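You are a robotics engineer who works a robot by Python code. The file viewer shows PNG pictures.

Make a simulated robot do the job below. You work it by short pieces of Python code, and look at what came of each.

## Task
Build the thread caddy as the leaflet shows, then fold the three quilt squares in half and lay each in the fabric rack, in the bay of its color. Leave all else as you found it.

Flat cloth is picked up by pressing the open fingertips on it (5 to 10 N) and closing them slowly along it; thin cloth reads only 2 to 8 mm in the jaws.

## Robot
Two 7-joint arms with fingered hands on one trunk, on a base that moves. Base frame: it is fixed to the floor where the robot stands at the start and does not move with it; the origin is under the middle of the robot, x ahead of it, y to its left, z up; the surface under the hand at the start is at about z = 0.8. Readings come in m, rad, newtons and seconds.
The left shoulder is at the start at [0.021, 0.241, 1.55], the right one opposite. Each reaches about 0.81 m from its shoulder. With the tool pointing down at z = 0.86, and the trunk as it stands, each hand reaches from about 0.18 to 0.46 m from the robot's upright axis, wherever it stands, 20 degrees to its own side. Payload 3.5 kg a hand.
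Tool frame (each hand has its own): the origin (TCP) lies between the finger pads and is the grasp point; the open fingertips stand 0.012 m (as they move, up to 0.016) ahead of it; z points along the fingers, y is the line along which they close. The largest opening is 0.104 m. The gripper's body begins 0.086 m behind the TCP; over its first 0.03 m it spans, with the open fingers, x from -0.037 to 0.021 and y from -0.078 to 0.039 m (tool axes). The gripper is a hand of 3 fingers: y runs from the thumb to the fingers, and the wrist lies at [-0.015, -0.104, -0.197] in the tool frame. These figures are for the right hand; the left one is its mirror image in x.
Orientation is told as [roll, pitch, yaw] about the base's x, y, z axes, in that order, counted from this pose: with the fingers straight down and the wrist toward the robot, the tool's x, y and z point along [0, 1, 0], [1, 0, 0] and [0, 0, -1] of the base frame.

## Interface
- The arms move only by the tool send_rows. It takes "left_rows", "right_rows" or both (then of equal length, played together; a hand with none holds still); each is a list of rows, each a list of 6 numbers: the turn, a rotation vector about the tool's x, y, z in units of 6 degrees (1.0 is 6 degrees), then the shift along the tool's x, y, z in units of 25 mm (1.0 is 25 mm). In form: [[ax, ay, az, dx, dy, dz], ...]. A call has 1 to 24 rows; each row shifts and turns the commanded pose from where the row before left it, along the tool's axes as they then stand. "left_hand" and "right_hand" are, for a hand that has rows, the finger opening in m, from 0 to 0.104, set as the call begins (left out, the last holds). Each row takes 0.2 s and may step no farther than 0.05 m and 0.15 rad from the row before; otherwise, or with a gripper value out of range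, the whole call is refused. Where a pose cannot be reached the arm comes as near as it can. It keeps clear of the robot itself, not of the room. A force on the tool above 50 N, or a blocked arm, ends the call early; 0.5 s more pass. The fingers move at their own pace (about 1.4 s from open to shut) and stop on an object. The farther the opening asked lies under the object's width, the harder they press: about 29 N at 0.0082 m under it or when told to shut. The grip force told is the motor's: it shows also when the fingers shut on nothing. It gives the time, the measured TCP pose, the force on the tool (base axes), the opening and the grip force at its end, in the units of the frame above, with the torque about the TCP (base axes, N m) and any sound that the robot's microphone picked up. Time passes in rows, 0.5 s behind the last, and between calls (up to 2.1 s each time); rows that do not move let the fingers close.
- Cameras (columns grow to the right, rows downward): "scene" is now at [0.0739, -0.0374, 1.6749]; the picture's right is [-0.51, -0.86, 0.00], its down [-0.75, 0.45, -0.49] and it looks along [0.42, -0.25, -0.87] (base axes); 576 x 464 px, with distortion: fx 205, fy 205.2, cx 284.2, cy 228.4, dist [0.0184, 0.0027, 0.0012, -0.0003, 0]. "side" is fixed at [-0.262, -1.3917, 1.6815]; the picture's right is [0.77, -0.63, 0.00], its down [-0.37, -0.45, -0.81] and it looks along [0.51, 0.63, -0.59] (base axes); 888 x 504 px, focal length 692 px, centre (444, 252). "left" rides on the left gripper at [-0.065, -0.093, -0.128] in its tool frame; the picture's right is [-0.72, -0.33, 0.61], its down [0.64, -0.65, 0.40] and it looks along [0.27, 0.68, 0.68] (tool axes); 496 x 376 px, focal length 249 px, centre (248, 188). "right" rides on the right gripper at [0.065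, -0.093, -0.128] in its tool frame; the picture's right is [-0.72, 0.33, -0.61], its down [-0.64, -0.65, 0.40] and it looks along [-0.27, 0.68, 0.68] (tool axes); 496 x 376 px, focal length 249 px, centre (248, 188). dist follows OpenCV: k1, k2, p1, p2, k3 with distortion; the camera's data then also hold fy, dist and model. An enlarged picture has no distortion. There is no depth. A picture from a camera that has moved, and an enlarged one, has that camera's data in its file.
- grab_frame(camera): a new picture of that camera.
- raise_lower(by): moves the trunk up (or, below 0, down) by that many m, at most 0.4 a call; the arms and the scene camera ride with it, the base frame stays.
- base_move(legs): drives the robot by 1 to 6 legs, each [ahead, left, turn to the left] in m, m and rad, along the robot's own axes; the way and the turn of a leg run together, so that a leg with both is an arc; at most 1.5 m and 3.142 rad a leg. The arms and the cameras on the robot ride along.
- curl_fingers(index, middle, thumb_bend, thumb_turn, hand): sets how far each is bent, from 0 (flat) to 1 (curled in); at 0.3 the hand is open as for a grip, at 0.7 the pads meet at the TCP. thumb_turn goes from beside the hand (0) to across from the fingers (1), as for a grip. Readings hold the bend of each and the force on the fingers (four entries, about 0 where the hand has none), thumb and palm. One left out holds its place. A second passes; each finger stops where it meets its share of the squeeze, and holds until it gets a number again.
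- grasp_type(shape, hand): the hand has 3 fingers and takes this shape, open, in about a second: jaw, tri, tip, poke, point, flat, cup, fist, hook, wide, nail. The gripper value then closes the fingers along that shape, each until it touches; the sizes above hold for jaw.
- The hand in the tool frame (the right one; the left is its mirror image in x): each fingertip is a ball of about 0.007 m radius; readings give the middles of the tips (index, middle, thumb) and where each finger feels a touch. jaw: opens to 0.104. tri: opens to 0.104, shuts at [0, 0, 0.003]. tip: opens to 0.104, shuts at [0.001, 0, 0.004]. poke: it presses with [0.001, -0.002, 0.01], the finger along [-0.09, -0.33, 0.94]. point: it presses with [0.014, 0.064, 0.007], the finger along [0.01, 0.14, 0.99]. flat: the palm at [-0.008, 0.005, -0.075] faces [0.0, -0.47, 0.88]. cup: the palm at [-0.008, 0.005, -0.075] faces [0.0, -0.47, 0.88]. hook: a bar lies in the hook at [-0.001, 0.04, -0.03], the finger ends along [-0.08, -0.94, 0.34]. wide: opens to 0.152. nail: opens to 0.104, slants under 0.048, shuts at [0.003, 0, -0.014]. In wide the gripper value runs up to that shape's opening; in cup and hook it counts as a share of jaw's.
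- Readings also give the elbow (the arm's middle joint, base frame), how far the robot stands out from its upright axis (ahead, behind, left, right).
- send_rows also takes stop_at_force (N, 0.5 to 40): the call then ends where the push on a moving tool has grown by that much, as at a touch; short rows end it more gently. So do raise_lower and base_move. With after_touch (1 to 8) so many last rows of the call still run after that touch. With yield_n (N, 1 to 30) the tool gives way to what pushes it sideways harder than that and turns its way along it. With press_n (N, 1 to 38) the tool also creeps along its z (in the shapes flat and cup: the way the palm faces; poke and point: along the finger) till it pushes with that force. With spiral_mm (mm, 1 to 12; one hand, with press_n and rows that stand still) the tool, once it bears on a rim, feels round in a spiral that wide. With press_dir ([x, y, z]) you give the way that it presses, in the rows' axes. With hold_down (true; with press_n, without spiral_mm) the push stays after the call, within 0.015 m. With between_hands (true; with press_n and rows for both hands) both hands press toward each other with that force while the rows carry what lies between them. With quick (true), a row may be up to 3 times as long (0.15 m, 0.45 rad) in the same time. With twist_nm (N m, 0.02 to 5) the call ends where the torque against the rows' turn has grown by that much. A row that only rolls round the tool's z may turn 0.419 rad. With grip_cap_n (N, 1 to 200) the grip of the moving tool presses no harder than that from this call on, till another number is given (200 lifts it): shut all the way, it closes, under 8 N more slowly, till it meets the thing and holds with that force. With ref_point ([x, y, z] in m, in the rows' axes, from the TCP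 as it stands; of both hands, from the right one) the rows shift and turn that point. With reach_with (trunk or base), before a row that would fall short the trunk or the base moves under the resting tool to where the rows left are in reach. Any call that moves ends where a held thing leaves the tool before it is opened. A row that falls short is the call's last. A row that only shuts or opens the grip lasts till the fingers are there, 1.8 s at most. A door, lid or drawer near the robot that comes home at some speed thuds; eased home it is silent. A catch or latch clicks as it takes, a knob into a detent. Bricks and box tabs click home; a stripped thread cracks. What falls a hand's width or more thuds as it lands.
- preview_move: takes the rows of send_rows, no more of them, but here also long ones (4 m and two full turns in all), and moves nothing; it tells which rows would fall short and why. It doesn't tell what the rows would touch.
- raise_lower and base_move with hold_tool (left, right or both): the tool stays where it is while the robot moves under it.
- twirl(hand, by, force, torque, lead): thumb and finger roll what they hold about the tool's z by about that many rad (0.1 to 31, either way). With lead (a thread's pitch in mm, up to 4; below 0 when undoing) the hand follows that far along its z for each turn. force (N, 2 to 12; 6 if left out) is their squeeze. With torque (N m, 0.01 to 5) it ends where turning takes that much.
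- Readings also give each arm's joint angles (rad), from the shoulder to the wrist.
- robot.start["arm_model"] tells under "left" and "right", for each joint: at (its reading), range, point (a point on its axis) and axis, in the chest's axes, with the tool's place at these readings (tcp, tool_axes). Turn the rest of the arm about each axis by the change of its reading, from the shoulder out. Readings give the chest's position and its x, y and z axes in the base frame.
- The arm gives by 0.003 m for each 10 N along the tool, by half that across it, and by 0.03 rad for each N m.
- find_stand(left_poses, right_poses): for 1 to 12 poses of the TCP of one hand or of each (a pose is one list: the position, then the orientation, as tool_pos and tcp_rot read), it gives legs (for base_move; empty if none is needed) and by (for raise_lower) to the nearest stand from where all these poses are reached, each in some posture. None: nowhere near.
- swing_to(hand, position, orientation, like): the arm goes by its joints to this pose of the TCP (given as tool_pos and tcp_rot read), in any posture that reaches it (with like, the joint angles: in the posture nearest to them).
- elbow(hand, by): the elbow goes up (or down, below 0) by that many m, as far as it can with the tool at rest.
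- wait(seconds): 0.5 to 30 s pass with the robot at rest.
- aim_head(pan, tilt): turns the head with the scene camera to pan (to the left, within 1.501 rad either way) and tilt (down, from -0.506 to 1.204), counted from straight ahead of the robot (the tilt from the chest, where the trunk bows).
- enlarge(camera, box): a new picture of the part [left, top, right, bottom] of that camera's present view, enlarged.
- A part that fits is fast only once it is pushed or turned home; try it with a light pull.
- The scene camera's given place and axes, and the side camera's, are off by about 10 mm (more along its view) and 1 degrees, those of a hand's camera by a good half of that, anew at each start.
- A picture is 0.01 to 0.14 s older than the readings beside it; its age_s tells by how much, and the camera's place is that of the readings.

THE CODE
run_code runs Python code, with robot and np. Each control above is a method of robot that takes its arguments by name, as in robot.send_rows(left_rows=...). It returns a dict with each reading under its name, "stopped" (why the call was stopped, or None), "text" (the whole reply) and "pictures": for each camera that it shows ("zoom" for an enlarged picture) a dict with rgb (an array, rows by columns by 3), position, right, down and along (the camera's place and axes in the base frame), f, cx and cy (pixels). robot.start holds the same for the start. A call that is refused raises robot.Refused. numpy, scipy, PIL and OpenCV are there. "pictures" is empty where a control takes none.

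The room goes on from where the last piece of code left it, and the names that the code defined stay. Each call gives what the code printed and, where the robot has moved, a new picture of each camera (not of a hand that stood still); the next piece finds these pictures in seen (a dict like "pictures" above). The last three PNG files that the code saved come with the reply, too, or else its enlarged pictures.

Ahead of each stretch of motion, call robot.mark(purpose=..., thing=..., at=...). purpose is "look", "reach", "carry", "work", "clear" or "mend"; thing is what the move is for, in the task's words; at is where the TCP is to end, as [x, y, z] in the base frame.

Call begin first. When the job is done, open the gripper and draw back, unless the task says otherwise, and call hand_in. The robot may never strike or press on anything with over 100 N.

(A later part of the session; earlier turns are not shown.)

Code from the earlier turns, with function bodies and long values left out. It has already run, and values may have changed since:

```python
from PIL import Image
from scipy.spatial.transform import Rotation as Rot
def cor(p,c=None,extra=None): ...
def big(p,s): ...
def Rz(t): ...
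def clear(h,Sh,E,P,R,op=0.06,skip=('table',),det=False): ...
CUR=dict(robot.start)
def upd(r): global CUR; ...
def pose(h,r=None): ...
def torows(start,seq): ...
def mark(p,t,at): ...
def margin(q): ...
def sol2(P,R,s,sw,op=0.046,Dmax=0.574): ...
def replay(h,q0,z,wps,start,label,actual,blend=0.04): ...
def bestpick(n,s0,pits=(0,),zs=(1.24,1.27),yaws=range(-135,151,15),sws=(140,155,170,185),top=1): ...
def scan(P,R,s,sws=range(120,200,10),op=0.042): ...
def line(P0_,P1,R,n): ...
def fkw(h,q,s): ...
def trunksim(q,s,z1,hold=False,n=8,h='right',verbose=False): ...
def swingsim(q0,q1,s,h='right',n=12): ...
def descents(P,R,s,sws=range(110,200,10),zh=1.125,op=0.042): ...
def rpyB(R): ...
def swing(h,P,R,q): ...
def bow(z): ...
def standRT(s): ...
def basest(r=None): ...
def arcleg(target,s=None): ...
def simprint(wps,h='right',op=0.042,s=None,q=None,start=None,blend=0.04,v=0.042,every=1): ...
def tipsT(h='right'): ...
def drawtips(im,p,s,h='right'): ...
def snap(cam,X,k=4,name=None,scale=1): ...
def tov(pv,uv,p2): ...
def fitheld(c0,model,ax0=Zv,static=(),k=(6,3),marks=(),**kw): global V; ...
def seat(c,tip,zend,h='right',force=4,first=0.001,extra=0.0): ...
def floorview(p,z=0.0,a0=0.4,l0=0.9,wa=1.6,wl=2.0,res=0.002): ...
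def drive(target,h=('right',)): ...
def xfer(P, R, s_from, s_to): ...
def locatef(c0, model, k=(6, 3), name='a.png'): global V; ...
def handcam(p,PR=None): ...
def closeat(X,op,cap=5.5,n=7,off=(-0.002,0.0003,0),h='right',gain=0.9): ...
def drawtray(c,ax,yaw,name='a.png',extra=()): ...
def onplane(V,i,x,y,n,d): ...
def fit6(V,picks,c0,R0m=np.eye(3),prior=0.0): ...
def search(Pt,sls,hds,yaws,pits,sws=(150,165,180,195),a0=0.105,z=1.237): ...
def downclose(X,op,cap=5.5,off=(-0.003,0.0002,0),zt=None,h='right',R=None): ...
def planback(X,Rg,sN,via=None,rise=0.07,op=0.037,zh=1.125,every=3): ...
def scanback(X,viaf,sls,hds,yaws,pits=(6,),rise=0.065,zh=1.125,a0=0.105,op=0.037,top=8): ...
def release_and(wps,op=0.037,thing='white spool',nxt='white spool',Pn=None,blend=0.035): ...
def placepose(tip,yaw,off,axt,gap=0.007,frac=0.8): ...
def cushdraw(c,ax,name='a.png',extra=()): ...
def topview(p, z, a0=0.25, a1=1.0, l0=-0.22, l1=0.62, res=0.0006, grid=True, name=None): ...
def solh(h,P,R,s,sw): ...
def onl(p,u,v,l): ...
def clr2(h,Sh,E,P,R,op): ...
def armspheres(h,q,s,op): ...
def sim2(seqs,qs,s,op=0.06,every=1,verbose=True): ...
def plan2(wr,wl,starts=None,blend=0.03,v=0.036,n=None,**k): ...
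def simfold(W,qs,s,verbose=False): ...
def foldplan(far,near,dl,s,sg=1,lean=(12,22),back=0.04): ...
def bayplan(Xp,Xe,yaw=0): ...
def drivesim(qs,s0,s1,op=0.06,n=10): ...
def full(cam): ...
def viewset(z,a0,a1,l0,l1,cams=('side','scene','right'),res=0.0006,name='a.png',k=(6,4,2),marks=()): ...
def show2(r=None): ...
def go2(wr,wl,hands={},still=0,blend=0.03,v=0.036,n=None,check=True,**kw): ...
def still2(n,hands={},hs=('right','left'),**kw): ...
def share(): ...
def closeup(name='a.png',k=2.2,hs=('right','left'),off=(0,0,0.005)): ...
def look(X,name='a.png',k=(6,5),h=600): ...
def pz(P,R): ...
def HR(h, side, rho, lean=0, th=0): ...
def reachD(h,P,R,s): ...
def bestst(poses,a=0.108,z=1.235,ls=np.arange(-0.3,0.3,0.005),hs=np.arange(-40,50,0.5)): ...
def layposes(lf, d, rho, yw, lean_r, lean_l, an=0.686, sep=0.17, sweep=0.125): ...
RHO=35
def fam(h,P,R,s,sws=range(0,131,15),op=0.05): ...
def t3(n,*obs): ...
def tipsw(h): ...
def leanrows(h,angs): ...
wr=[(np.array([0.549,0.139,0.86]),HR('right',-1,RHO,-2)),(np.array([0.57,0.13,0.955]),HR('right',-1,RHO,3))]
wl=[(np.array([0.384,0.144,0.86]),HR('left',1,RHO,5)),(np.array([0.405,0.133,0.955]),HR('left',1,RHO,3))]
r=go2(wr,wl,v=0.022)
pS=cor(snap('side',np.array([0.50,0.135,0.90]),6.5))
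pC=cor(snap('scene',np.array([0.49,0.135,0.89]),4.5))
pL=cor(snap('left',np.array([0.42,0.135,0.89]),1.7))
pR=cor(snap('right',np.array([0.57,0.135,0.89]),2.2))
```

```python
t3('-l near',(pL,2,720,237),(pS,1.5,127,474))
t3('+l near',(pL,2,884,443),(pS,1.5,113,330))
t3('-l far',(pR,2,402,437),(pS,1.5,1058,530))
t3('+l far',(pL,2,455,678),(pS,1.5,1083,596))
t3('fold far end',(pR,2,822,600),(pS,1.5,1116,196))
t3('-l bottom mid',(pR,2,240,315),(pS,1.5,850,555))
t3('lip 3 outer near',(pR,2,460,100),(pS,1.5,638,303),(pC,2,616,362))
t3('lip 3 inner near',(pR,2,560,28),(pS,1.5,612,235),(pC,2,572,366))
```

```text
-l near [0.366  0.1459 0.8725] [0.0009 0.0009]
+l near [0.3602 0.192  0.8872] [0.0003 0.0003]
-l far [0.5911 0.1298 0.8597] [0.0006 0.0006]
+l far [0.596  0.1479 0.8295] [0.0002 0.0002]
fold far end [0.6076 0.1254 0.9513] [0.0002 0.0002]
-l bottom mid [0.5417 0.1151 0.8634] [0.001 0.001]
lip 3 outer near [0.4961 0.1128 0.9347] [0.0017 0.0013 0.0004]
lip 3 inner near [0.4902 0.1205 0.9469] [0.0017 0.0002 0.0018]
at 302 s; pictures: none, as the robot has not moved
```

```python
def HY(h,yw,lean,rho=None): 
    rho=RHO if rho is None else rho
    return Rz(np.radians(yw if h=='left' else -yw))@HR(h,1 if h=='left' else -1,rho,lean)
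A=np.array
an,af=0.688,0.860
carry={'right':[(A([0.70,0.03,0.985]),HY('right',2,12)),(A([af,-0.068,0.972]),HY('right',6,20))],'left':[(A([0.53,0.035,0.96]),HY('left',2,4)),(A([an,-0.068,0.947]),HY('left',6,5))]}
lay={'right':[(A([af,-0.066,0.925]),HY('right',6,20)),(A([af,-0.005,0.885]),HY('right',6,16)),(A([af,0.035,0.838]),HY('right',6,10))],'left':[(A([an,-0.068,0.895]),HY('left',6,5)),(A([an,-0.02,0.868]),HY('left',6,8)),(A([an,0.012,0.836]),HY('left',6,10))]}
s=basest();qs={h:CUR[h+'_joint angles'] for h in('right','left')}
sq1=plan2(carry['right'],carry['left'],v=0.03,blend=0.06);q1,w=sim2(sq1,qs,s,0.005,every=2);print(w)
sq2=plan2(lay['right'],lay['left'],{h:sq1[h][-1] for h in sq1},v=0.018);q2,w=sim2(sq2,q1,s,0.005,every=2);print(w)
print([round(np.linalg.norm(a[0]-b[0]),4) for a,b in zip(sq1['right']+sq2['right'],sq1['left']+sq2['left'])])
rows={h+'_rows':torows(pose(h),sq1[h][1::2]+[sq1[h][-1]]+sq2[h]) for h in sq1}
print(robot.preview_move(**rows)['text'][:1500])
```

```text
r [0.583 0.121 0.954] [ 90.   4. -35.] [ 1.6  0.6 -1.8  2.1  0.5 -1.1  0.5] sw94 e0.000 0.115 rf tor0.14 | l [0.417 0.123 0.952] [-90.  -3.  35.] [ 0.9  0.7 -1.2  2.3  1.  -0.9 -0.8] sw63 e0.000 0.226 table tor0.09 | arms 0.054
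r [0.625 0.089 0.965] [ 89.   7. -35.] [ 1.6  0.7 -1.8  2.   0.7 -1.   0.3] sw97 e0.000 0.112 rf tor0.18 | l [0.459 0.09  0.955] [-89.  -3.  35.] [ 0.9  0.5 -1.2  2.2  0.9 -1.  -0.7] sw59 e0.000 0.200 rf tor0.10 | arms 0.053
r [0.669 0.054 0.977] [ 88.  10. -35.] [ 1.7  0.8 -1.8  2.   0.8 -0.9  0.1] sw99 e0.000 0.123 rf tor0.20 | l [0.503 0.056 0.958] [-88.  -4.  35.] [ 1.   0.3 -1.2  2.   0.9 -1.  -0.7] sw56 e0.000 0.168 rf tor0.11 | arms 0.053
r [0.715 0.021 0.983] [ 88.  13. -35.] [ 1.8  0.8 -1.9  1.8  1.  -0.9 -0.1] sw101 e0.000 0.142 rf tor0.20 | l [0.548 0.023 0.958] [-88.  -4.  35.] [ 1.   0.2 -1.2  1.8  0.9 -0.9 -0.7] sw54 e0.000 0.139 rf tor0.11 | arms 0.053
r [ 0.763 -0.009  0.98 ] [ 86.  15. -35.] [ 1.8  0.8 -1.9  1.7  1.1 -0.8 -0.3] sw103 e0.000 0.113 leaf tor0.20 | l [ 0.595 -0.007  0.955] [-86.  -4.  35.] [ 1.1 -0.  -1.2  1.5  0.9 -0.9 -0.8] sw53 e0.000 0.112 rf tor0.09 | arms 0.050
r [ 0.812 -0.038  0.976] [ 85.  18. -35.] [ 1.8  0.8 -1.9  1.5  1.3 -0.8 -0.5] sw104 e0.000 0.073 leaf tor0.20 | l [ 0.641 -0.038  0.951] [-85.  -5.  35.] [ 1.1 -0.2 -1.2  1.2  1.  -0.8 -0.9] sw52 e0.000 0.098 rf tor0.06 | arms 0.049
r [ 0.853 -0.064  0.973] [ 84.  20. -35.] [ 1.7  0.8 -1.9  1.2  1.4 -0.7 -0.7] sw105 e0.000 0.047 leaf tor0.20 | l [ 0.681 -0.063  0.948] [-84.  -5.  35.] [ 1.2 -0.4 -1.2  0.8  1.1 -0.7 -1.1] sw50 e0.000 0.092 leaf tor0.03 | arms 0.047
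r [ 0.86  -0.068  0.972] [ 84.  20. -35.] [ 1.7  0.7 -1.9  1.2  1.5 -0.7 -0.8] sw105 e0.000 0.043 leaf tor0.20 | l [ 0.693 -0.05   0.941] [-83.  -4.  35.] [ 1.2 -0.4 -1.3  0.7  1.2 -0.7 -1.1] sw57 e0.022 0.087 leaf tor0.03 | arms 0.053
{'err': 0.022, 'clr': 0.043, 'torso': 0.029, 'arms': 0.047, 'margin': 0.0, 'q6': 0.653, 'D': 0.564}
r [ 0.86  -0.068  0.963] [ 84.  20. -35.] [ 1.7  0.7 -1.9  1.2  1.4 -0.7 -0.8] sw105 e0.000 0.044 leaf tor0.20 | l [ 0.693 -0.049  0.934] [-83.  -4.  35.] [ 1.3 -0.4 -1.4  0.7  1.3 -0.6 -1.2] sw62 e0.022 0.086 leaf tor0.03 | arms 0.052
r [ 0.86  -0.064  0.931] [ 84.  20. -35.] [ 1.6  0.7 -1.9  1.1  1.4 -0.7 -0.8] sw107 e0.000 0.050 leaf tor0.19 | l [ 0.697 -0.029  0.901] [-81.  -4.  35.] [ 1.2 -0.4 -1.5  0.6  1.5 -0.5 -1.3] sw68 e0.045 0.070 rf tor0.03 | arms 0.057
r [ 0.86  -0.04   0.908] [ 84.  18. -35.] [ 1.6  0.6 -1.9  1.   1.4 -0.6 -0.7] sw107 e0.000 0.053 leaf tor0.19 | l [ 0.695 -0.02   0.878] [-81.  -5.  35.] [ 1.2 -0.4 -1.5  0.5  1.6 -0.5 -1.4] sw69 e0.040 0.050 rf tor0.03 | arms 0.051
r [ 0.86  -0.011  0.889] [ 84.  16. -35.] [ 1.5  0.6 -1.9  1.   1.4 -0.6 -0.7] sw107 e0.000 0.059 leaf tor0.18 | l [ 0.688 -0.031  0.874] [-84.  -7.  35.] [ 1.2 -0.4 -1.5  0.5  1.7 -0.5 -1.6] sw65 e0.000 0.040 rf tor0.03 | arms 0.038
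r [0.86  0.013 0.864] [ 84.  13. -35.] [ 1.5  0.5 -1.9  0.8  1.5 -0.5 -0.8] sw106 e0.000 0.061 r1 tor0.17 | l [ 0.688 -0.008  0.856] [-84.  -9.  35.] [ 1.1 -0.4 -1.4  0.5  1.8 -0.5 -1.7] sw60 e0.000 0.028 rf tor0.03 | arms 0.032
r [0.86  0.032 0.842] [ 84.  11. -35.] [ 1.4  0.4 -1.8  0.7  1.6 -0.4 -0.9] sw103 e0.000 0.035 r1 tor0.16 | l [0.688 0.009 0.839] [-84. -10.  35.] [ 1.1 -0.4 -1.3  0.4  1.9 -0.5 -1.9] sw54 e0.000 0.016 rf tor0.03 | arms 0.029
r [0.86  0.035 0.838] [ 84.  10. -35.] [ 1.4  0.4 -1.8  0.7  1.6 -0.4 -0.9] sw102 e0.000 0.030 r1 tor0.16 | l [0.688 0.012 0.836] [-84. -10.  35.] [ 1.1 -0.4 -1.2  0.4  1.9 -0.6 -2. ] sw53 e0.000 0.013 rf tor0.03 | arms 0.029
{'err': 0.053, 'clr': 0.013, 'torso': 0.027, 'arms': 0.029, 'margin': 0.0, 'q6': 0.417, 'D': 0.581}
[np.float64(0.1663), np.float64(0.1663), np.float64(0.1665), np.float64(0.1668), np.float64(0.1672), np.float64(0.1677), np.float64(0.1686), np.float64(0.1695), np.float64(0.1703), np.float64(0.1712), np.float64(0.1721), np.float64(0.1729), np.float64(0.1735), np.float64(0.1738), np.float64(0.1736), np.float64(0.1733), np.float64(0.173), np.float64(0.1734), np.float64(0.1738), np.float64(0.1738), np.float64(0.1737), np.float64(0.1736), np.float64(0.1735), np.float64(0.1735), np.float64(0.1735), np.float64(0.1735)]
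left hand would fall short: row 10, 11, 12, 13 (row 10: joint 2 at its end (1 is at the shoulder); short by 0.013 m and 0.0 rad; the last pose is in reach with the trunk moved by -0.1 m; with reach_with the robot looks for a place from which the rows are in reach)
left fingertips at the last pose, as now bent (base frame): [[0.559, -0.396, 0.828], [0.573, -0.402, 0.838], [0.572, -0.387, 0.831]]
right fingertips at the last pose, as now bent (base frame): [[0.72, -0.467, 0.831], [0.728, -0.478, 0.84], [0.713, -0.481, 0.836]]
at 302 s; pictures: scene, side
```

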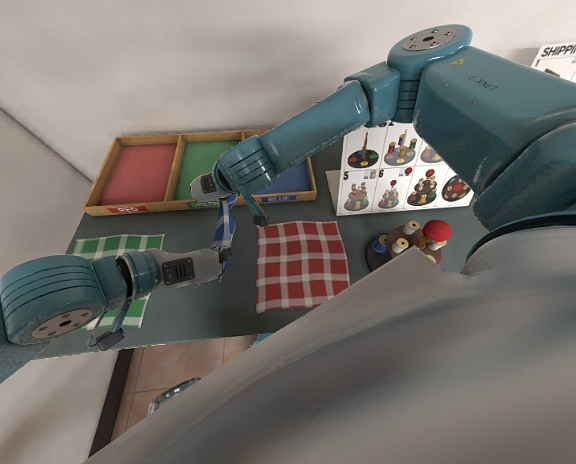

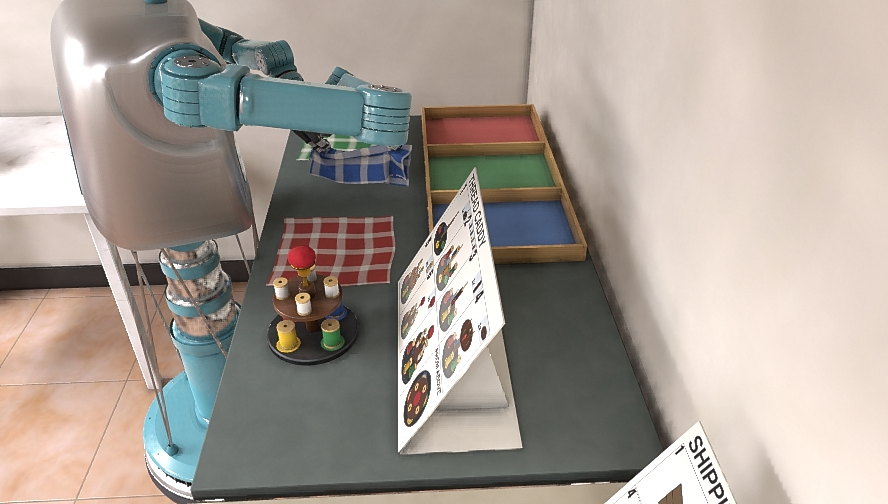

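```python
def bluepath(l0=-0.06,ll=(12,12,8,3),yw=(6,8),an=0.688,af=0.860):
    carry={'right':[(A([0.70,0.03,0.985]),HY('right',2,12)),(A([af,l0,0.972]),HY('right',yw[0],20))],'left':[(A([0.53,0.035,0.96]),HY('left',3,6)),(A([an,l0,0.947]),HY('left',yw[1],ll[0]))]}
    lay={'right':[(A([af,l0+0.002,0.925]),HY('right',yw[0],20)),(A([af,l0+0.063,0.885]),HY('right',yw[0],16)),(A([af,l0+0.103,0.838]),HY('right',yw[0],10))],'left':[(A([an,l0,0.895]),HY('left',yw[1],ll[1])),(A([an,l0+0.048,0.868]),HY('left',yw[1],ll[2])),(A([an,l0+0.08,0.836]),HY('left',yw[1],ll[3]))]}
    return carry,lay
for s_ in(s,(0.107,-0.02,21,s[3]),(0.107,-0.045,24,s[3]),(0.107,-0.03,22,s[3])):
  for kw in(dict(),dict(l0=-0.055,ll=(18,18,10,3),yw=(4,12))):
    carry,lay=bluepath(**kw);st={h:xfer(*pose(h),s,s_) for h in qs}
    sq1=plan2(carry['right'],carry['left'],st,v=0.03,blend=0.06);q1,w1=sim2(sq1,qs,s_,0.005,verbose=False)
    sq2=plan2(lay['right'],lay['left'],{h:sq1[h][-1] for h in sq1},v=0.018);q2,w2=sim2(sq2,q1,s_,0.005,verbose=False);print(np.round(s_,3),kw,'\n  ',w1,'\n  ',w2,q2['right'].round(2),q2['left'].round(2))
```

```text
[ 0.107 -0.02  25.067  1.235] {} 
   {'err': 0.0, 'clr': 0.051, 'torso': 0.034, 'arms': 0.05, 'margin': 0.043, 'q6': 0.626, 'D': 0.556} 
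   {'err': 0.005, 'clr': 0.012, 'torso': 0.022, 'arms': 0.026, 'margin': 0.0, 'q6': 0.425, 'D': 0.576} [ 1.35  0.35 -1.76  0.63  1.6  -0.43 -0.96] [ 1.06 -0.35 -1.16  0.51  1.37 -0.57 -1.62]
[ 0.107 -0.02  25.067  1.235] {'l0': -0.055, 'll': (18, 18, 10, 3), 'yw': (4, 12)} 
   {'err': 0.0, 'clr': 0.052, 'torso': 0.041, 'arms': 0.053, 'margin': 0.104, 'q6': 0.537, 'D': 0.546} 
   {'err': 0.0, 'clr': 0.013, 'torso': 0.028, 'arms': 0.027, 'margin': 0.058, 'q6': 0.438, 'D': 0.572} [ 1.34  0.34 -1.73  0.59  1.66 -0.44 -1.09] [ 1.04 -0.31 -1.22  0.61  1.24 -0.53 -1.39]
[ 0.107 -0.02  21.     1.235] {} 
   {'err': 0.0, 'clr': 0.051, 'torso': 0.054, 'arms': 0.05, 'margin': 0.164, 'q6': 0.637, 'D': 0.541} 
   {'err': 0.01, 'clr': 0.012, 'torso': 0.044, 'arms': 0.022, 'margin': 0.131, 'q6': 0.509, 'D': 0.583} [ 1.3   0.09 -1.53  0.22  1.75 -0.51 -1.4 ] [ 1.03 -0.19 -1.2   0.75  1.23 -0.57 -1.38]
[ 0.107 -0.02  21.     1.235] {'l0': -0.055, 'll': (18, 18, 10, 3), 'yw': (4, 12)} 
   {'err': 0.0, 'clr': 0.052, 'torso': 0.059, 'arms': 0.054, 'margin': 0.196, 'q6': 0.552, 'D': 0.533} 
   {'err': 0.013, 'clr': 0.013, 'torso': 0.05, 'arms': 0.008, 'margin': 0.0, 'q6': 0.454, 'D': 0.583} [ 1.29 -0.03 -1.32  0.03  1.8  -0.56 -1.71] [ 1.03 -0.16 -1.25  0.81  1.11 -0.53 -1.17]
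[ 0.107 -0.045 24.     1.235] {} 
   {'err': 0.0, 'clr': 0.051, 'torso': 0.052, 'arms': 0.05, 'margin': 0.149, 'q6': 0.646, 'D': 0.545} 
   {'err': 0.0, 'clr': 0.012, 'torso': 0.041, 'arms': 0.026, 'margin': 0.108, 'q6': 0.485, 'D': 0.583} [ 1.31  0.12 -1.59  0.25  1.74 -0.49 -1.31] [ 1.04 -0.23 -1.16  0.65  1.33 -0.6  -1.56]
[ 0.107 -0.045 24.     1.235] {'l0': -0.055, 'll': (18, 18, 10, 3), 'yw': (4, 12)} 
   {'err': 0.0, 'clr': 0.052, 'torso': 0.058, 'arms': 0.054, 'margin': 0.2, 'q6': 0.557, 'D': 0.536} 
   {'err': 0.005, 'clr': 0.013, 'torso': 0.047, 'arms': 0.026, 'margin': 0.143, 'q6': 0.483, 'D': 0.583} [ 1.3   0.08 -1.51  0.18  1.77 -0.51 -1.44] [ 1.04 -0.2  -1.22  0.73  1.23 -0.55 -1.35]
[ 0.107 -0.03  22.     1.235] {} 
   {'err': 0.0, 'clr': 0.051, 'torso': 0.054, 'arms': 0.05, 'margin': 0.165, 'q6': 0.64, 'D': 0.542} 
   {'err': 0.008, 'clr': 0.012, 'torso': 0.044, 'arms': 0.022, 'margin': 0.129, 'q6': 0.506, 'D': 0.583} [ 1.3   0.08 -1.53  0.21  1.75 -0.51 -1.39] [ 1.03 -0.2  -1.19  0.72  1.27 -0.58 -1.44]
[ 0.107 -0.03  22.     1.235] {'l0': -0.055, 'll': (18, 18, 10, 3), 'yw': (4, 12)} 
   {'err': 0.0, 'clr': 0.052, 'torso': 0.059, 'arms': 0.054, 'margin': 0.198, 'q6': 0.553, 'D': 0.533} 
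   {'err': 0.048, 'clr': 0.013, 'torso': 0.05, 'arms': 0.02, 'margin': 0.185, 'q6': 0.463, 'D': 0.583} [ 1.29  0.1  -1.47  0.24  1.71 -0.52 -1.42] [ 1.03 -0.17 -1.24  0.79  1.15 -0.54 -1.23]
at 302 s; pictures: none, as the robot has not moved
```

```python
carry,lay=bluepath(l0=-0.058,ll=(18,18,10,3),yw=(7,11))
sq1=plan2(carry['right'],carry['left'],v=0.03,blend=0.06);q1,w1=sim2(sq1,qs,s,0.005,verbose=False)
sq2=plan2(lay['right'],lay['left'],{h:sq1[h][-1] for h in sq1},v=0.018);q2,w2=sim2(sq2,q1,s,0.005,verbose=False);print(w1,w2)
rows={h+'_rows':torows(pose(h),sq1[h][1::2]+[sq1[h][-1]]+sq2[h]) for h in sq1}
t=robot.preview_move(**rows)['text'];print(t[:600])
assert 'fall short' not in t.split('\n')[0] or 'no row' in t
mark('carry','folded blue quilt square',lay['right'][-1][0])
r=go2(carry['right'],carry['left'],v=0.03,blend=0.06)
closeup('a.png',k=1.1,off=(0,0,0.03));look(np.array([0.78,-0.03,0.88]),'b.png',k=(4,3.6))
```

```text
{'err': 0.0, 'clr': 0.056, 'torso': 0.039, 'arms': 0.051, 'margin': 0.093, 'q6': 0.541, 'D': 0.549} {'err': 0.0, 'clr': 0.013, 'torso': 0.026, 'arms': 0.023, 'margin': 0.042, 'q6': 0.425, 'D': 0.572}
every row is in reach
left fingertips at the last pose, as now bent (base frame): [[0.566, -0.388, 0.827], [0.579, -0.393, 0.837], [0.577, -0.377, 0.832]]
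right fingertips at the last pose, as now bent (base frame): [[0.726, -0.459, 0.83], [0.734, -0.47, 0.839], [0.719, -0.473, 0.836]]
{'err': 0.0, 'clr': 0.056, 'torso': 0.039, 'arms': 0.035, 'margin': 0.093, 'q6': 0.541, 'D': 0.549}
t 305.5 stopped None heard None
right [ 0.8584 -0.0589  0.9732] [ 83.   19.9 -35.2] F [0.3 0.4 0.8] mean [0] op 0.0003 grip 18.2 q [ 1.72  0.73 -1.88  1.18  1.42 -0.76 -0.73]
    fingers [0.0, 0.0, 0.0, 0.0, 0.0, 0.0] [[0.006, 0.0112, 0.0027], [-0.0104, 0.0068, 0.0044], [0.0009, -0.0053, 0.0031]] None
left [ 0.6861 -0.0554  0.9459] [-78.8 -17.9  34.7] F [-0.4  0.6  0.3] mean [0] op 0.0 grip 7.4 q [ 1.22 -0.26 -1.43  0.89  1.38 -0.4  -1.  ]
    fingers [0.0, 0.0, 0.0, 0.1, 0.1, 0.0] [[-0.0069, 0.0029, 0.0037], [0.0108, 0.0043, 0.0056], [0.0019, -0.0083, 0.0044]] None
   miss {'right': array([-1.6, -0.9,  1.2]), 'left': array([-1.9,  2.6, -1.1])}
at 306 s; pictures: scene, right, left, side, a.png, b.png
```

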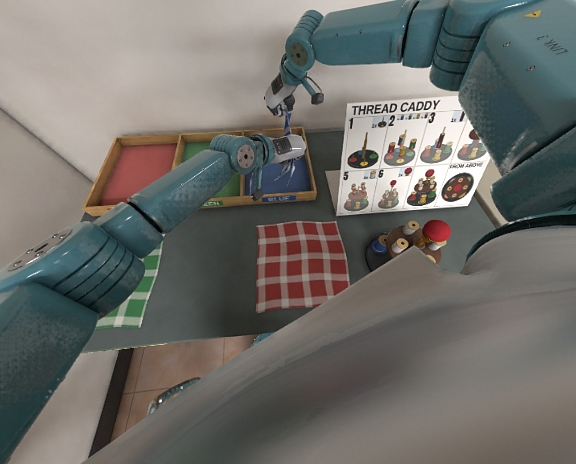

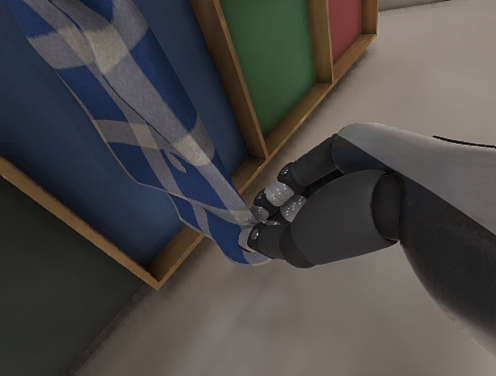

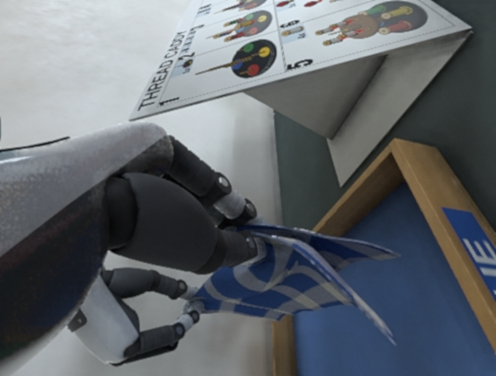

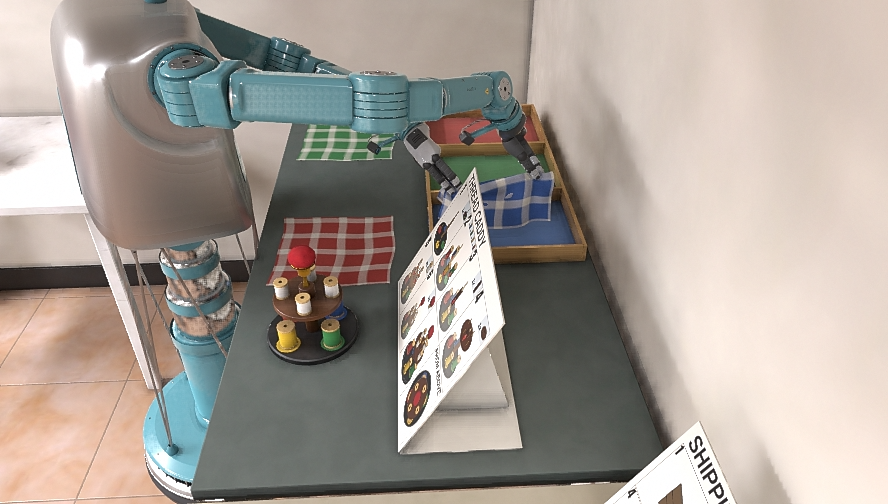

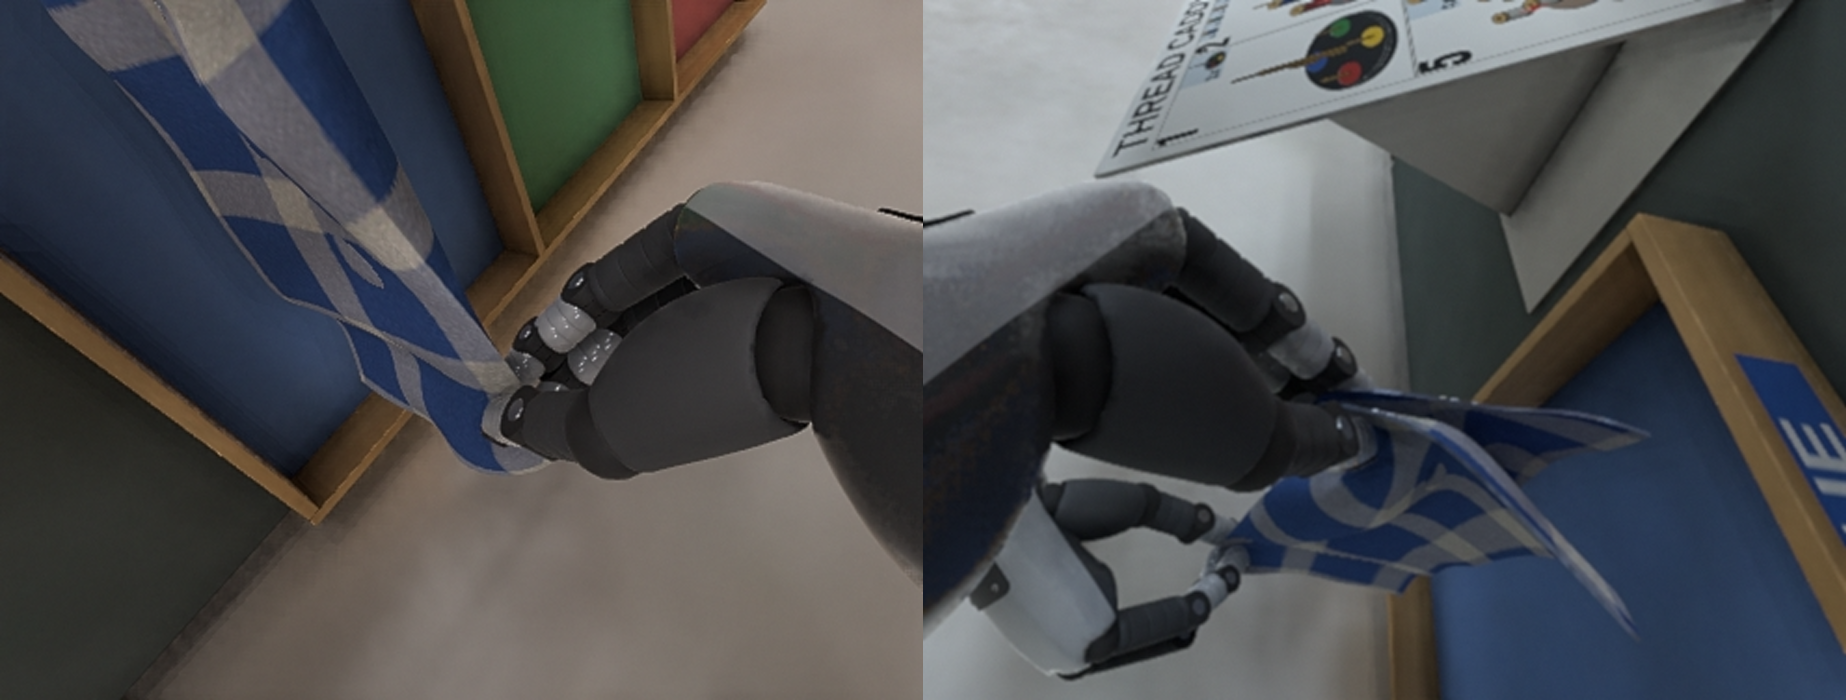

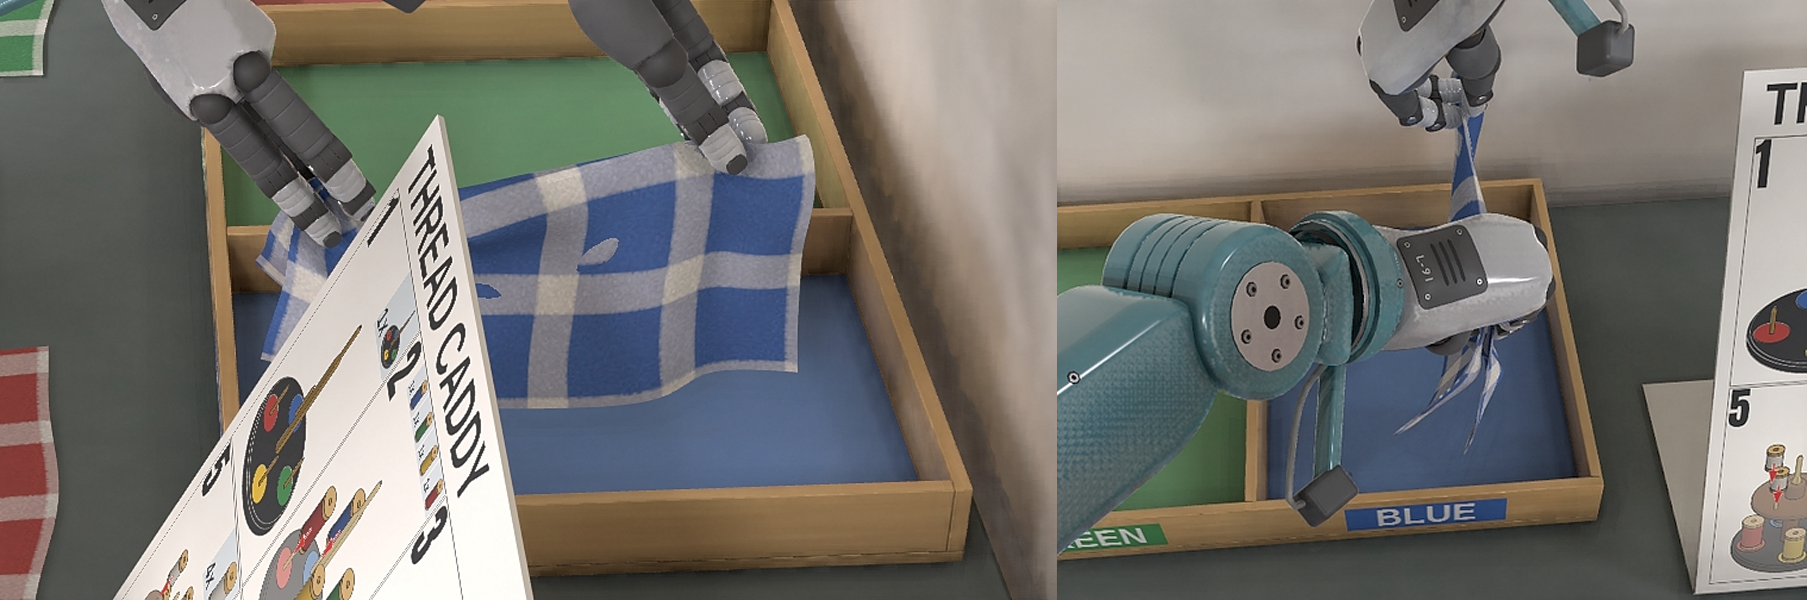

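```python
pS=cor(snap('side',np.array([0.78,-0.05,0.89]),6));pC=cor(snap('scene',np.array([0.70,-0.03,0.87]),7));pL=cor(snap('left',np.array([0.69,-0.04,0.87]),1.7));pR=cor(snap('right',np.array([0.84,-0.05,0.88]),1.7))
Image.fromarray(big(pS,1.5)).save('a.png');Image.fromarray(big(pC,1.5)).save('b.png')
Image.fromarray(np.hstack([big(pL,2),big(pR,2)])).save('c.png')
```

```text
at 306 s; pictures: a.png, b.png, c.png
```

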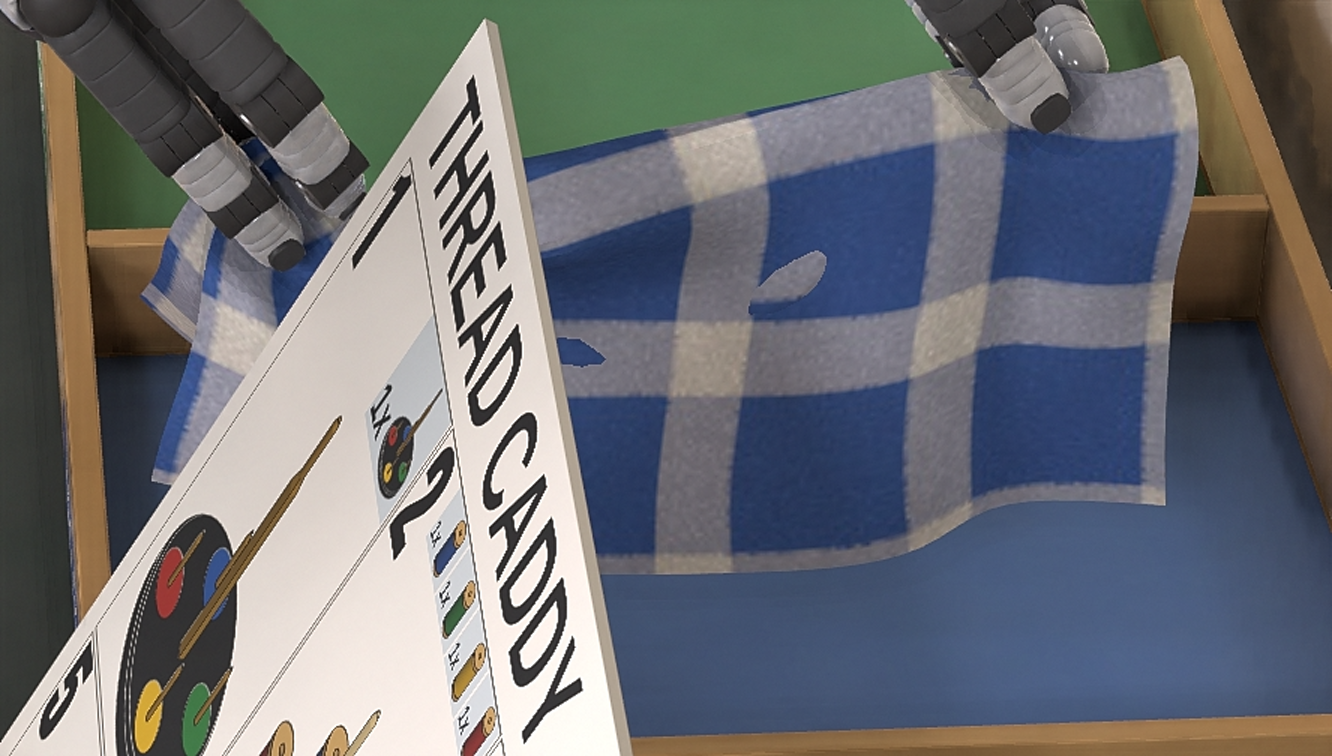

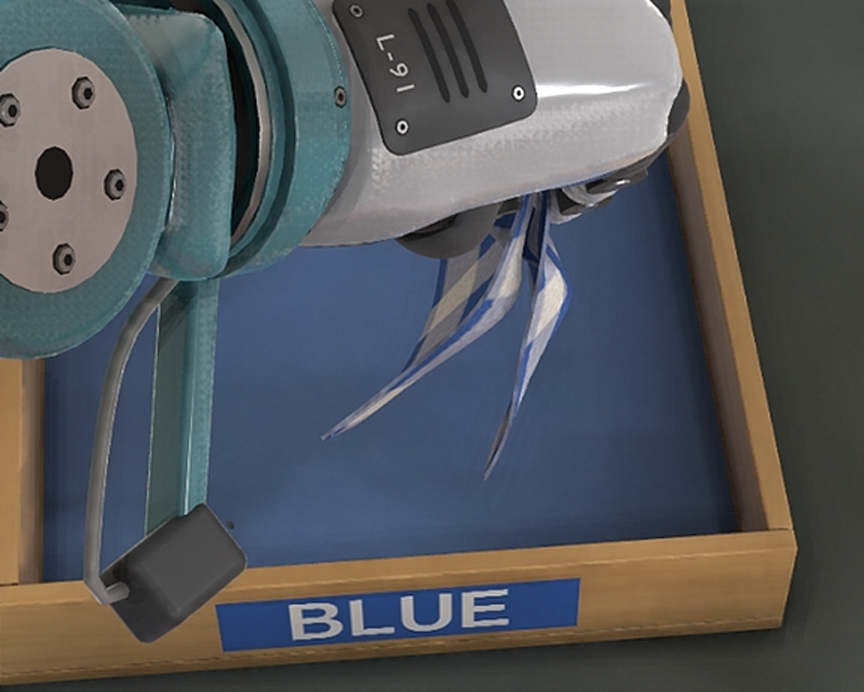

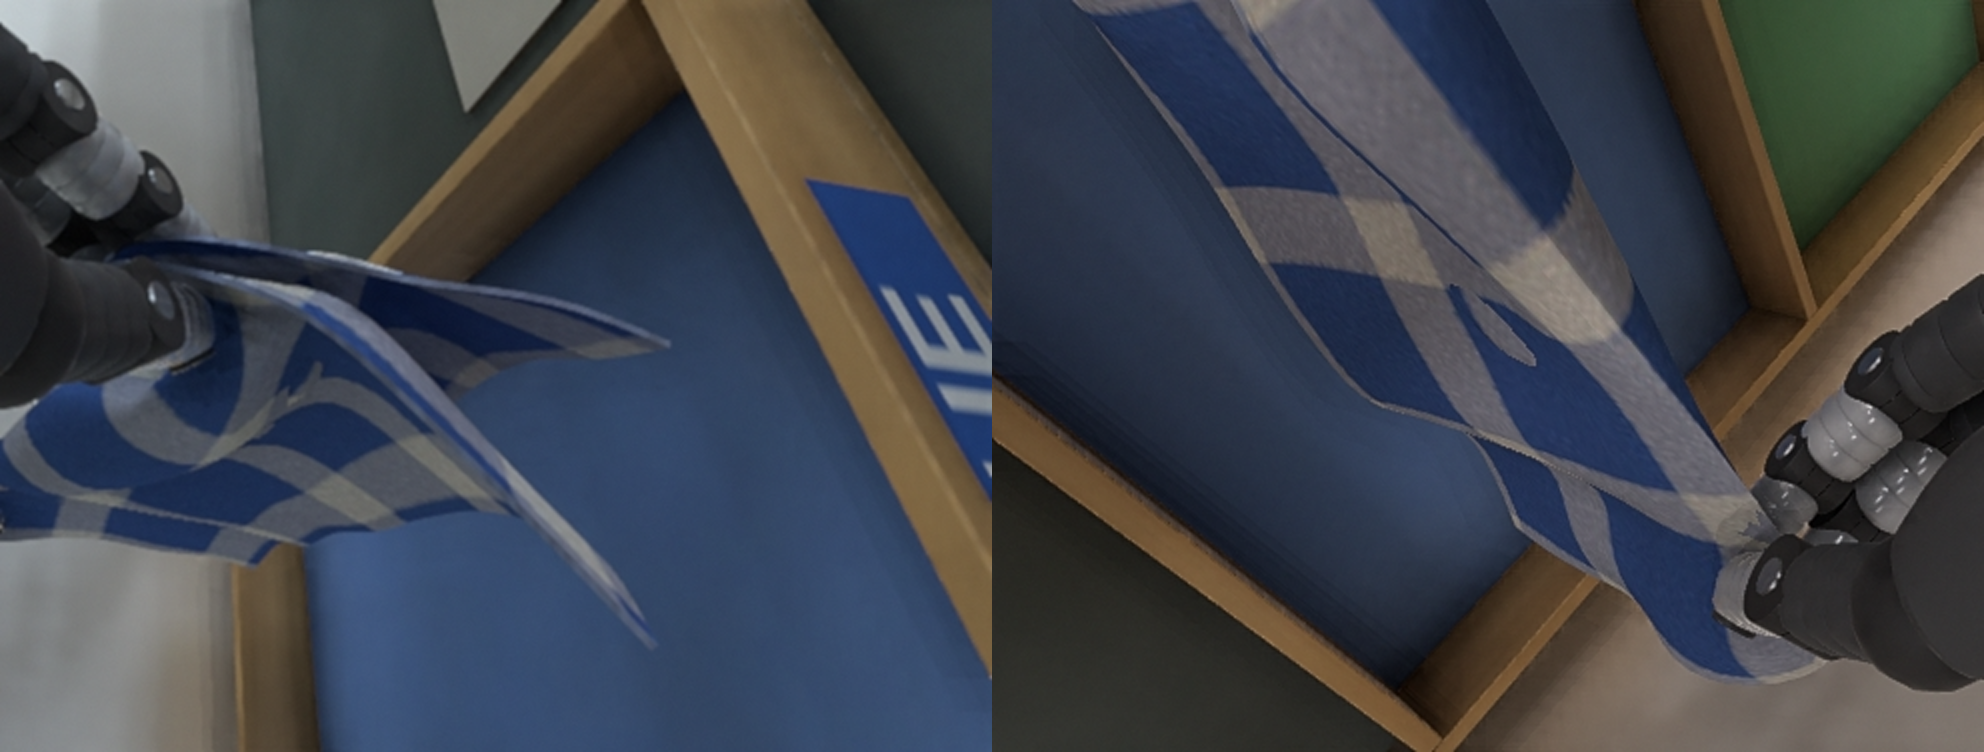

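```python
t3('-l near',(pL,2,668,345),(pS,1.5,152,482),(pC,1.5,485,478))
t3('+l near',(pL,2,655,645),(pS,1.5,141,296),(pC,1.5,322,438))
t3('-l far',(pR,2,522,520),(pS,1.5,1165,504))
t3('-l bottom mid',(pR,2,272,262),(pS,1.5,731,571))
t3('fold far end',(pR,2,830,660),(pS,1.5,1182,57))
```

```text
-l near [ 0.658  -0.0404  0.8595] [0.0008 0.0002 0.0008]
+l near [0.6574 0.0064 0.8824] [0.0009 0.0005 0.0008]
-l far [ 0.8971 -0.0647  0.8595] [0.001 0.001]
-l bottom mid [ 0.7942 -0.0699  0.8489] [0.0003 0.0003]
fold far end [ 0.892  -0.0582  0.9766] [0.0014 0.0014]
at 306 s; pictures: none, as the robot has not moved
```

```python
an,af=0.692,0.864
pre={'right':[(A([af,0.085,0.965]),HY('right',7,0))],'left':[(A([an,0.085,0.94]),HY('left',9,0))]}
lay={'right':[(A([af,0.09,0.922]),HY('right',7,0)),(A([af,0.025,0.885]),HY('right',7,0)),(A([af,-0.028,0.836]),HY('right',7,0))],'left':[(A([an,0.088,0.893]),HY('left',9,0)),(A([an,0.04,0.866]),HY('left',9,-2)),(A([an,0.0,0.836]),HY('left',9,-4))]}
qs={h:CUR[h+'_joint angles'] for h in('right','left')}
sq=plan2(pre['right']+lay['right'],pre['left']+lay['left'],v=0.02,blend=0.03);q2,w=sim2(sq,qs,s,0.005,every=2);print(w,len(sq['right']))
print([round(float(np.linalg.norm(a[0]-b[0])),4) for a,b in zip(sq['right'],sq['left'])])
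c,Rc=standRT(s);pts=fkw('right',q2['right'],s)[2];print(clear('right',pts[1],pts[3],*sq['right'][-1],0.026,det=True)['leaf'],pts.round(3))
```

```text
r [ 0.859 -0.049  0.973] [ 83.  19. -35.] [ 1.7  0.7 -1.9  1.2  1.4 -0.7 -0.7] sw104 e0.000 0.062 leaf tor0.19 | l [ 0.686 -0.047  0.946] [-79. -17.  35.] [ 1.2 -0.2 -1.4  0.9  1.4 -0.4 -1. ] sw66 e0.000 0.100 rf tor0.06 | arms 0.052
r [ 0.86  -0.011  0.97 ] [ 83.  13. -35.] [ 1.7  0.7 -1.8  1.1  1.4 -0.7 -0.7] sw103 e0.000 0.092 leaf tor0.19 | l [ 0.688 -0.014  0.944] [-79. -13.  35.] [ 1.3 -0.2 -1.4  1.   1.4 -0.5 -1. ] sw69 e0.000 0.099 rf tor0.07 | arms 0.047
r [0.862 0.028 0.968] [ 83.   8. -35.] [ 1.6  0.6 -1.8  1.1  1.4 -0.6 -0.6] sw102 e0.000 0.100 leaf tor0.18 | l [0.689 0.02  0.943] [-80.  -8.  35.] [ 1.3 -0.1 -1.4  1.   1.4 -0.5 -1. ] sw71 e0.000 0.098 rf tor0.08 | arms 0.042
r [0.863 0.068 0.966] [ 83.   2. -35.] [ 1.6  0.5 -1.8  1.   1.5 -0.5 -0.6] sw101 e0.000 0.105 leaf tor0.17 | l [0.691 0.055 0.941] [-81.  -4.  35.] [ 1.3 -0.1 -1.5  1.   1.4 -0.6 -1.1] sw73 e0.000 0.096 rf tor0.09 | arms 0.037
r [0.864 0.088 0.937] [ 83.   0. -35.] [ 1.5  0.4 -1.8  0.9  1.5 -0.4 -0.7] sw100 e0.000 0.084 r1 tor0.17 | l [0.692 0.085 0.929] [-81.  -0.  35.] [ 1.3 -0.  -1.5  1.   1.4 -0.6 -1.2] sw74 e0.000 0.079 r1 tor0.09 | arms 0.034
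r [0.864 0.066 0.908] [ 83.  -0. -35.] [ 1.5  0.5 -1.8  0.9  1.5 -0.4 -0.7] sw100 e0.000 0.059 r1 tor0.17 | l [0.692 0.084 0.896] [-81.   0.  35.] [ 1.3 -0.1 -1.5  0.9  1.5 -0.6 -1.3] sw72 e0.000 0.046 r1 tor0.09 | arms 0.050
r [0.864 0.031 0.888] [ 83.   0. -35.] [ 1.4  0.6 -1.7  0.9  1.5 -0.3 -0.8] sw101 e0.000 0.045 leaf tor0.18 | l [0.692 0.057 0.875] [-81.   1.  35.] [ 1.2 -0.2 -1.5  0.8  1.4 -0.6 -1.3] sw72 e0.000 0.040 r1 tor0.07 | arms 0.054
r [0.864 0.001 0.863] [ 83.   0. -35.] [ 1.3  0.6 -1.7  0.9  1.6 -0.3 -1. ] sw100 e0.000 0.019 leaf tor0.18 | l [0.692 0.028 0.857] [-81.   3.  35.] [ 1.2 -0.3 -1.5  0.6  1.4 -0.5 -1.3] sw70 e0.000 0.031 rf tor0.04 | arms 0.053
r [ 0.864 -0.024  0.84 ] [ 83.   0. -35.] [ 1.3  0.6 -1.6  0.9  1.7 -0.3 -1.2] sw97 e0.000 -0.003 leaf tor0.18 | l [0.696 0.053 0.826] [-78.   6.  35.] [ 1.2 -0.4 -1.5  0.4  1.5 -0.5 -1.5] sw69 e0.059 0.016 rf tor0.03 | arms 0.088
r [ 0.864 -0.028  0.836] [ 83.   0. -35.] [ 1.2  0.6 -1.6  0.9  1.8 -0.3 -1.2] sw97 e0.000 -0.007 leaf tor0.18 | l [0.692 0.045 0.823] [-78.   6.  34.] [ 1.2 -0.4 -1.6  0.4  1.6 -0.5 -1.4] sw76 e0.088 0.013 rf tor0.03 | arms 0.086
{'err': 0.088, 'clr': -0.007, 'torso': 0.025, 'arms': 0.032, 'margin': 0.0, 'q6': 0.291, 'D': 0.581} 18
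[0.1744, 0.1744, 0.1744, 0.1744, 0.1745, 0.1747, 0.1748, 0.1737, 0.1723, 0.1722, 0.1734, 0.1742, 0.1743, 0.1742, 0.1741, 0.1742, 0.1742, 0.1743]
(np.float64(-0.006620508138147893), 24) [[ 0.231 -0.153  1.233]
 [ 0.26  -0.214  1.233]
 [ 0.342 -0.236  1.203]
 [ 0.54  -0.258  1.126]
 [ 0.619 -0.229  1.086]
 [ 0.751 -0.119  1.006]
 [ 0.78  -0.09   0.97 ]]
at 306 s; pictures: none, as the robot has not moved
```

```python
def laym(an,af,le,yr,yl,lr,ll,e=0.088):
    return {'right':[(A([af,e,0.962]),HY('right',yr,lr[0])),(A([af,e,0.922]),HY('right',yr,lr[0])),(A([af,e-0.062,0.885]),HY('right',yr,lr[1])),(A([af,e-0.112,0.838]),HY('right',yr,lr[2]))],
            'left':[(A([an,e,0.935]),HY('left',yl,ll[0])),(A([an,e,0.893]),HY('left',yl,ll[0])),(A([an,e-0.048,0.866]),HY('left',yl,ll[1])),(A([an,e-0.086,0.837]),HY('left',yl,ll[2]))]}
for s_ in((0.107,-0.02,21.5,s[3]),(0.107,0.0,20,s[3]),(0.107,0.02,18.5,s[3]),(0.107,0.0,18.5,s[3]),(0.107,-0.01,20,s[3])):
    L=laym(0.688,0.861,0,10,8,(-3,3,12),(0,-3,-6));st={h:xfer(*pose(h),s,s_) for h in qs}
    sq0=plan2(L['right'][:1],L['left'][:1],st,v=0.03);q1,w1=sim2(sq0,qs,s_,0.005,verbose=False)
    sq=plan2(L['right'][1:],L['left'][1:],{h:sq0[h][-1] for h in sq0},v=0.018,blend=0.02);q2,w2=sim2(sq,q1,s_,0.005,verbose=False)
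    pts=fkw('right',q2['right'],s_)[2]
    print(np.round(s_,3),w2,q2['right'].round(2),q2['left'].round(2),'leaf %.3f'%clear('right',pts[1],pts[3],*sq['right'][-1],0.026,det=True)['leaf'][0])
```

```text
[ 0.107 -0.02  21.5    1.235] {'err': 0.0, 'clr': 0.01, 'torso': 0.042, 'arms': 0.034, 'margin': 0.091, 'q6': 0.377, 'D': 0.57} [ 1.37  0.41 -1.79  0.7   1.52 -0.44 -0.89] [ 1.19 -0.31 -1.57  0.62  1.32 -0.52 -1.16] leaf 0.040
[ 0.107  0.    20.     1.235] {'err': 0.0, 'clr': 0.01, 'torso': 0.039, 'arms': 0.034, 'margin': 0.075, 'q6': 0.379, 'D': 0.57} [ 1.36  0.41 -1.76  0.69  1.56 -0.45 -0.97] [ 1.19 -0.33 -1.59  0.62  1.28 -0.52 -1.08] leaf 0.043
[ 0.107  0.02  18.5    1.235] {'err': 0.0, 'clr': 0.01, 'torso': 0.035, 'arms': 0.034, 'margin': 0.054, 'q6': 0.385, 'D': 0.571} [ 1.35  0.41 -1.73  0.68  1.61 -0.46 -1.06] [ 1.19 -0.35 -1.59  0.6   1.24 -0.51 -1.02] leaf 0.046
[ 0.107  0.    18.5    1.235] {'err': 0.0, 'clr': 0.01, 'torso': 0.05, 'arms': 0.034, 'margin': 0.134, 'q6': 0.397, 'D': 0.571} [ 1.34  0.34 -1.72  0.61  1.61 -0.47 -1.07] [ 1.2  -0.27 -1.6   0.7   1.22 -0.52 -0.98] leaf 0.046
[ 0.107 -0.01  20.     1.235] {'err': 0.0, 'clr': 0.01, 'torso': 0.047, 'arms': 0.034, 'margin': 0.114, 'q6': 0.386, 'D': 0.568} [ 1.36  0.38 -1.75  0.66  1.57 -0.46 -0.97] [ 1.2  -0.29 -1.59  0.66  1.27 -0.52 -1.07] leaf 0.043
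at 306 s; pictures: none, as the robot has not moved
```

```python
sN=(0.107,-0.01,20,s[3]);L=laym(0.689,0.862,0,10,8,(-3,2,9),(0,-3,-7))
mark('carry','folded blue quilt square',L['right'][-1][0])
r=go2([xfer(*L['right'][0],sN,s)],[xfer(*L['left'][0],sN,s)],v=0.032)
r=drive(sN[:3],h=('right','left'))
sq=plan2(L['right'][1:],L['left'][1:],v=0.016,blend=0.02);q2,w2=sim2(sq,{h:CUR[h+'_joint angles'] for h in sq},basest(),0.005,verbose=False);print(w2)
t=robot.preview_move(**{h+'_rows':torows(pose(h),sq[h]) for h in sq})['text'];print(t[:200])
look(np.array([0.78,0.05,0.88]),'b.png',k=(4,3.6))
```

```text
{'err': 0.0, 'clr': 0.067, 'torso': 0.06, 'arms': 0.027, 'margin': 0.174, 'q6': 0.417, 'D': 0.554}
t 308.5 stopped None heard None
right [0.8501 0.144  0.961 ] [ 85.   -2.9 -34.8] F [-0.1 -0.6  0. ] mean [0] op 0.0001 grip 18.0 q [ 1.54  0.35 -1.73  0.83  1.49 -0.44 -0.66]
    fingers [0.0, 0.1, 0.1, 0.1, 0.0, 0.1] [[0.006, 0.0112, 0.0027], [-0.0098, 0.0057, 0.0042], [0.0023, -0.0046, 0.0027]] None
left [0.6797 0.1285 0.9343] [-77.1   0.1  35.4] F [ 0.  -0.9  0. ] mean [0] op 0.0 grip 8.0 q [ 1.38  0.1  -1.54  1.16  1.38 -0.59 -0.97]
    fingers [0.0, 0.1, 0.0, 0.0, 0.0, 0.0] [[-0.0069, 0.0029, 0.0037], [0.0108, 0.0043, 0.0056], [0.0019, -0.0083, 0.0044]] None
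   miss {'right': array([-0.4, -0.4, -1. ]), 'left': array([ 1.5, -0.6, -0.7])}
t 309.6 stopped None stand [ 0.1409  0.0021 19.9272  1.2348]
right P [0.8618 0.0872 0.9612] ypr [ 79.7  -2.9 -34.8] F [-0.4 -0.4 -0.5] op 0.0001 grip 18.4 
   q [1.545, 0.347, -1.73, 0.834, 1.487, -0.445, -0.658] E [ 0.5398 -0.1869  1.1925] sw 100 D 0.554 clr (np.float64(0.10782768074131444), 'r1')
   fingers [0.0, 0.1, 0.0, 0.1, 0.0, 0.0] [[0.006, 0.0112, 0.0027], [-0.0098, 0.0057, 0.0042], [0.0023, -0.0046, 0.0027]]
left P [0.6909 0.0859 0.9341] ypr [-82.3   0.1  35.2] F [ 0.8 -0.6 -0.7] op 0.0 grip 8.4 
   q [1.381, 0.099, -1.543, 1.155, 1.382, -0.593, -0.974] E [0.3515 0.3377 1.1468] sw -82 D 0.518 clr (np.float64(0.08298578631199482), 'r1')
   fingers [0.0, 0.1, 0.0, 0.0, 0.0, 0.1] [[-0.0069, 0.0029, 0.0037], [0.0108, 0.0043, 0.0056], [0.0019, -0.0083, 0.0044]]
   base [ 0.1061 -0.0105 19.9272  1.2348]
{'err': 0.0, 'clr': 0.011, 'torso': 0.045, 'arms': 0.033, 'margin': 0.097, 'q6': 0.39, 'D': 0.569}
every row is in reach
left fingertips at the last pose, as now bent (base frame): [[0.554, -0.404, 0.829], [0.567, -0.413, 0.839], [0.566, -0.398, 0.836]]
right fingertips at the last pose, as now ben
at 310 s; pictures: scene, right, left, side, b.png
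```

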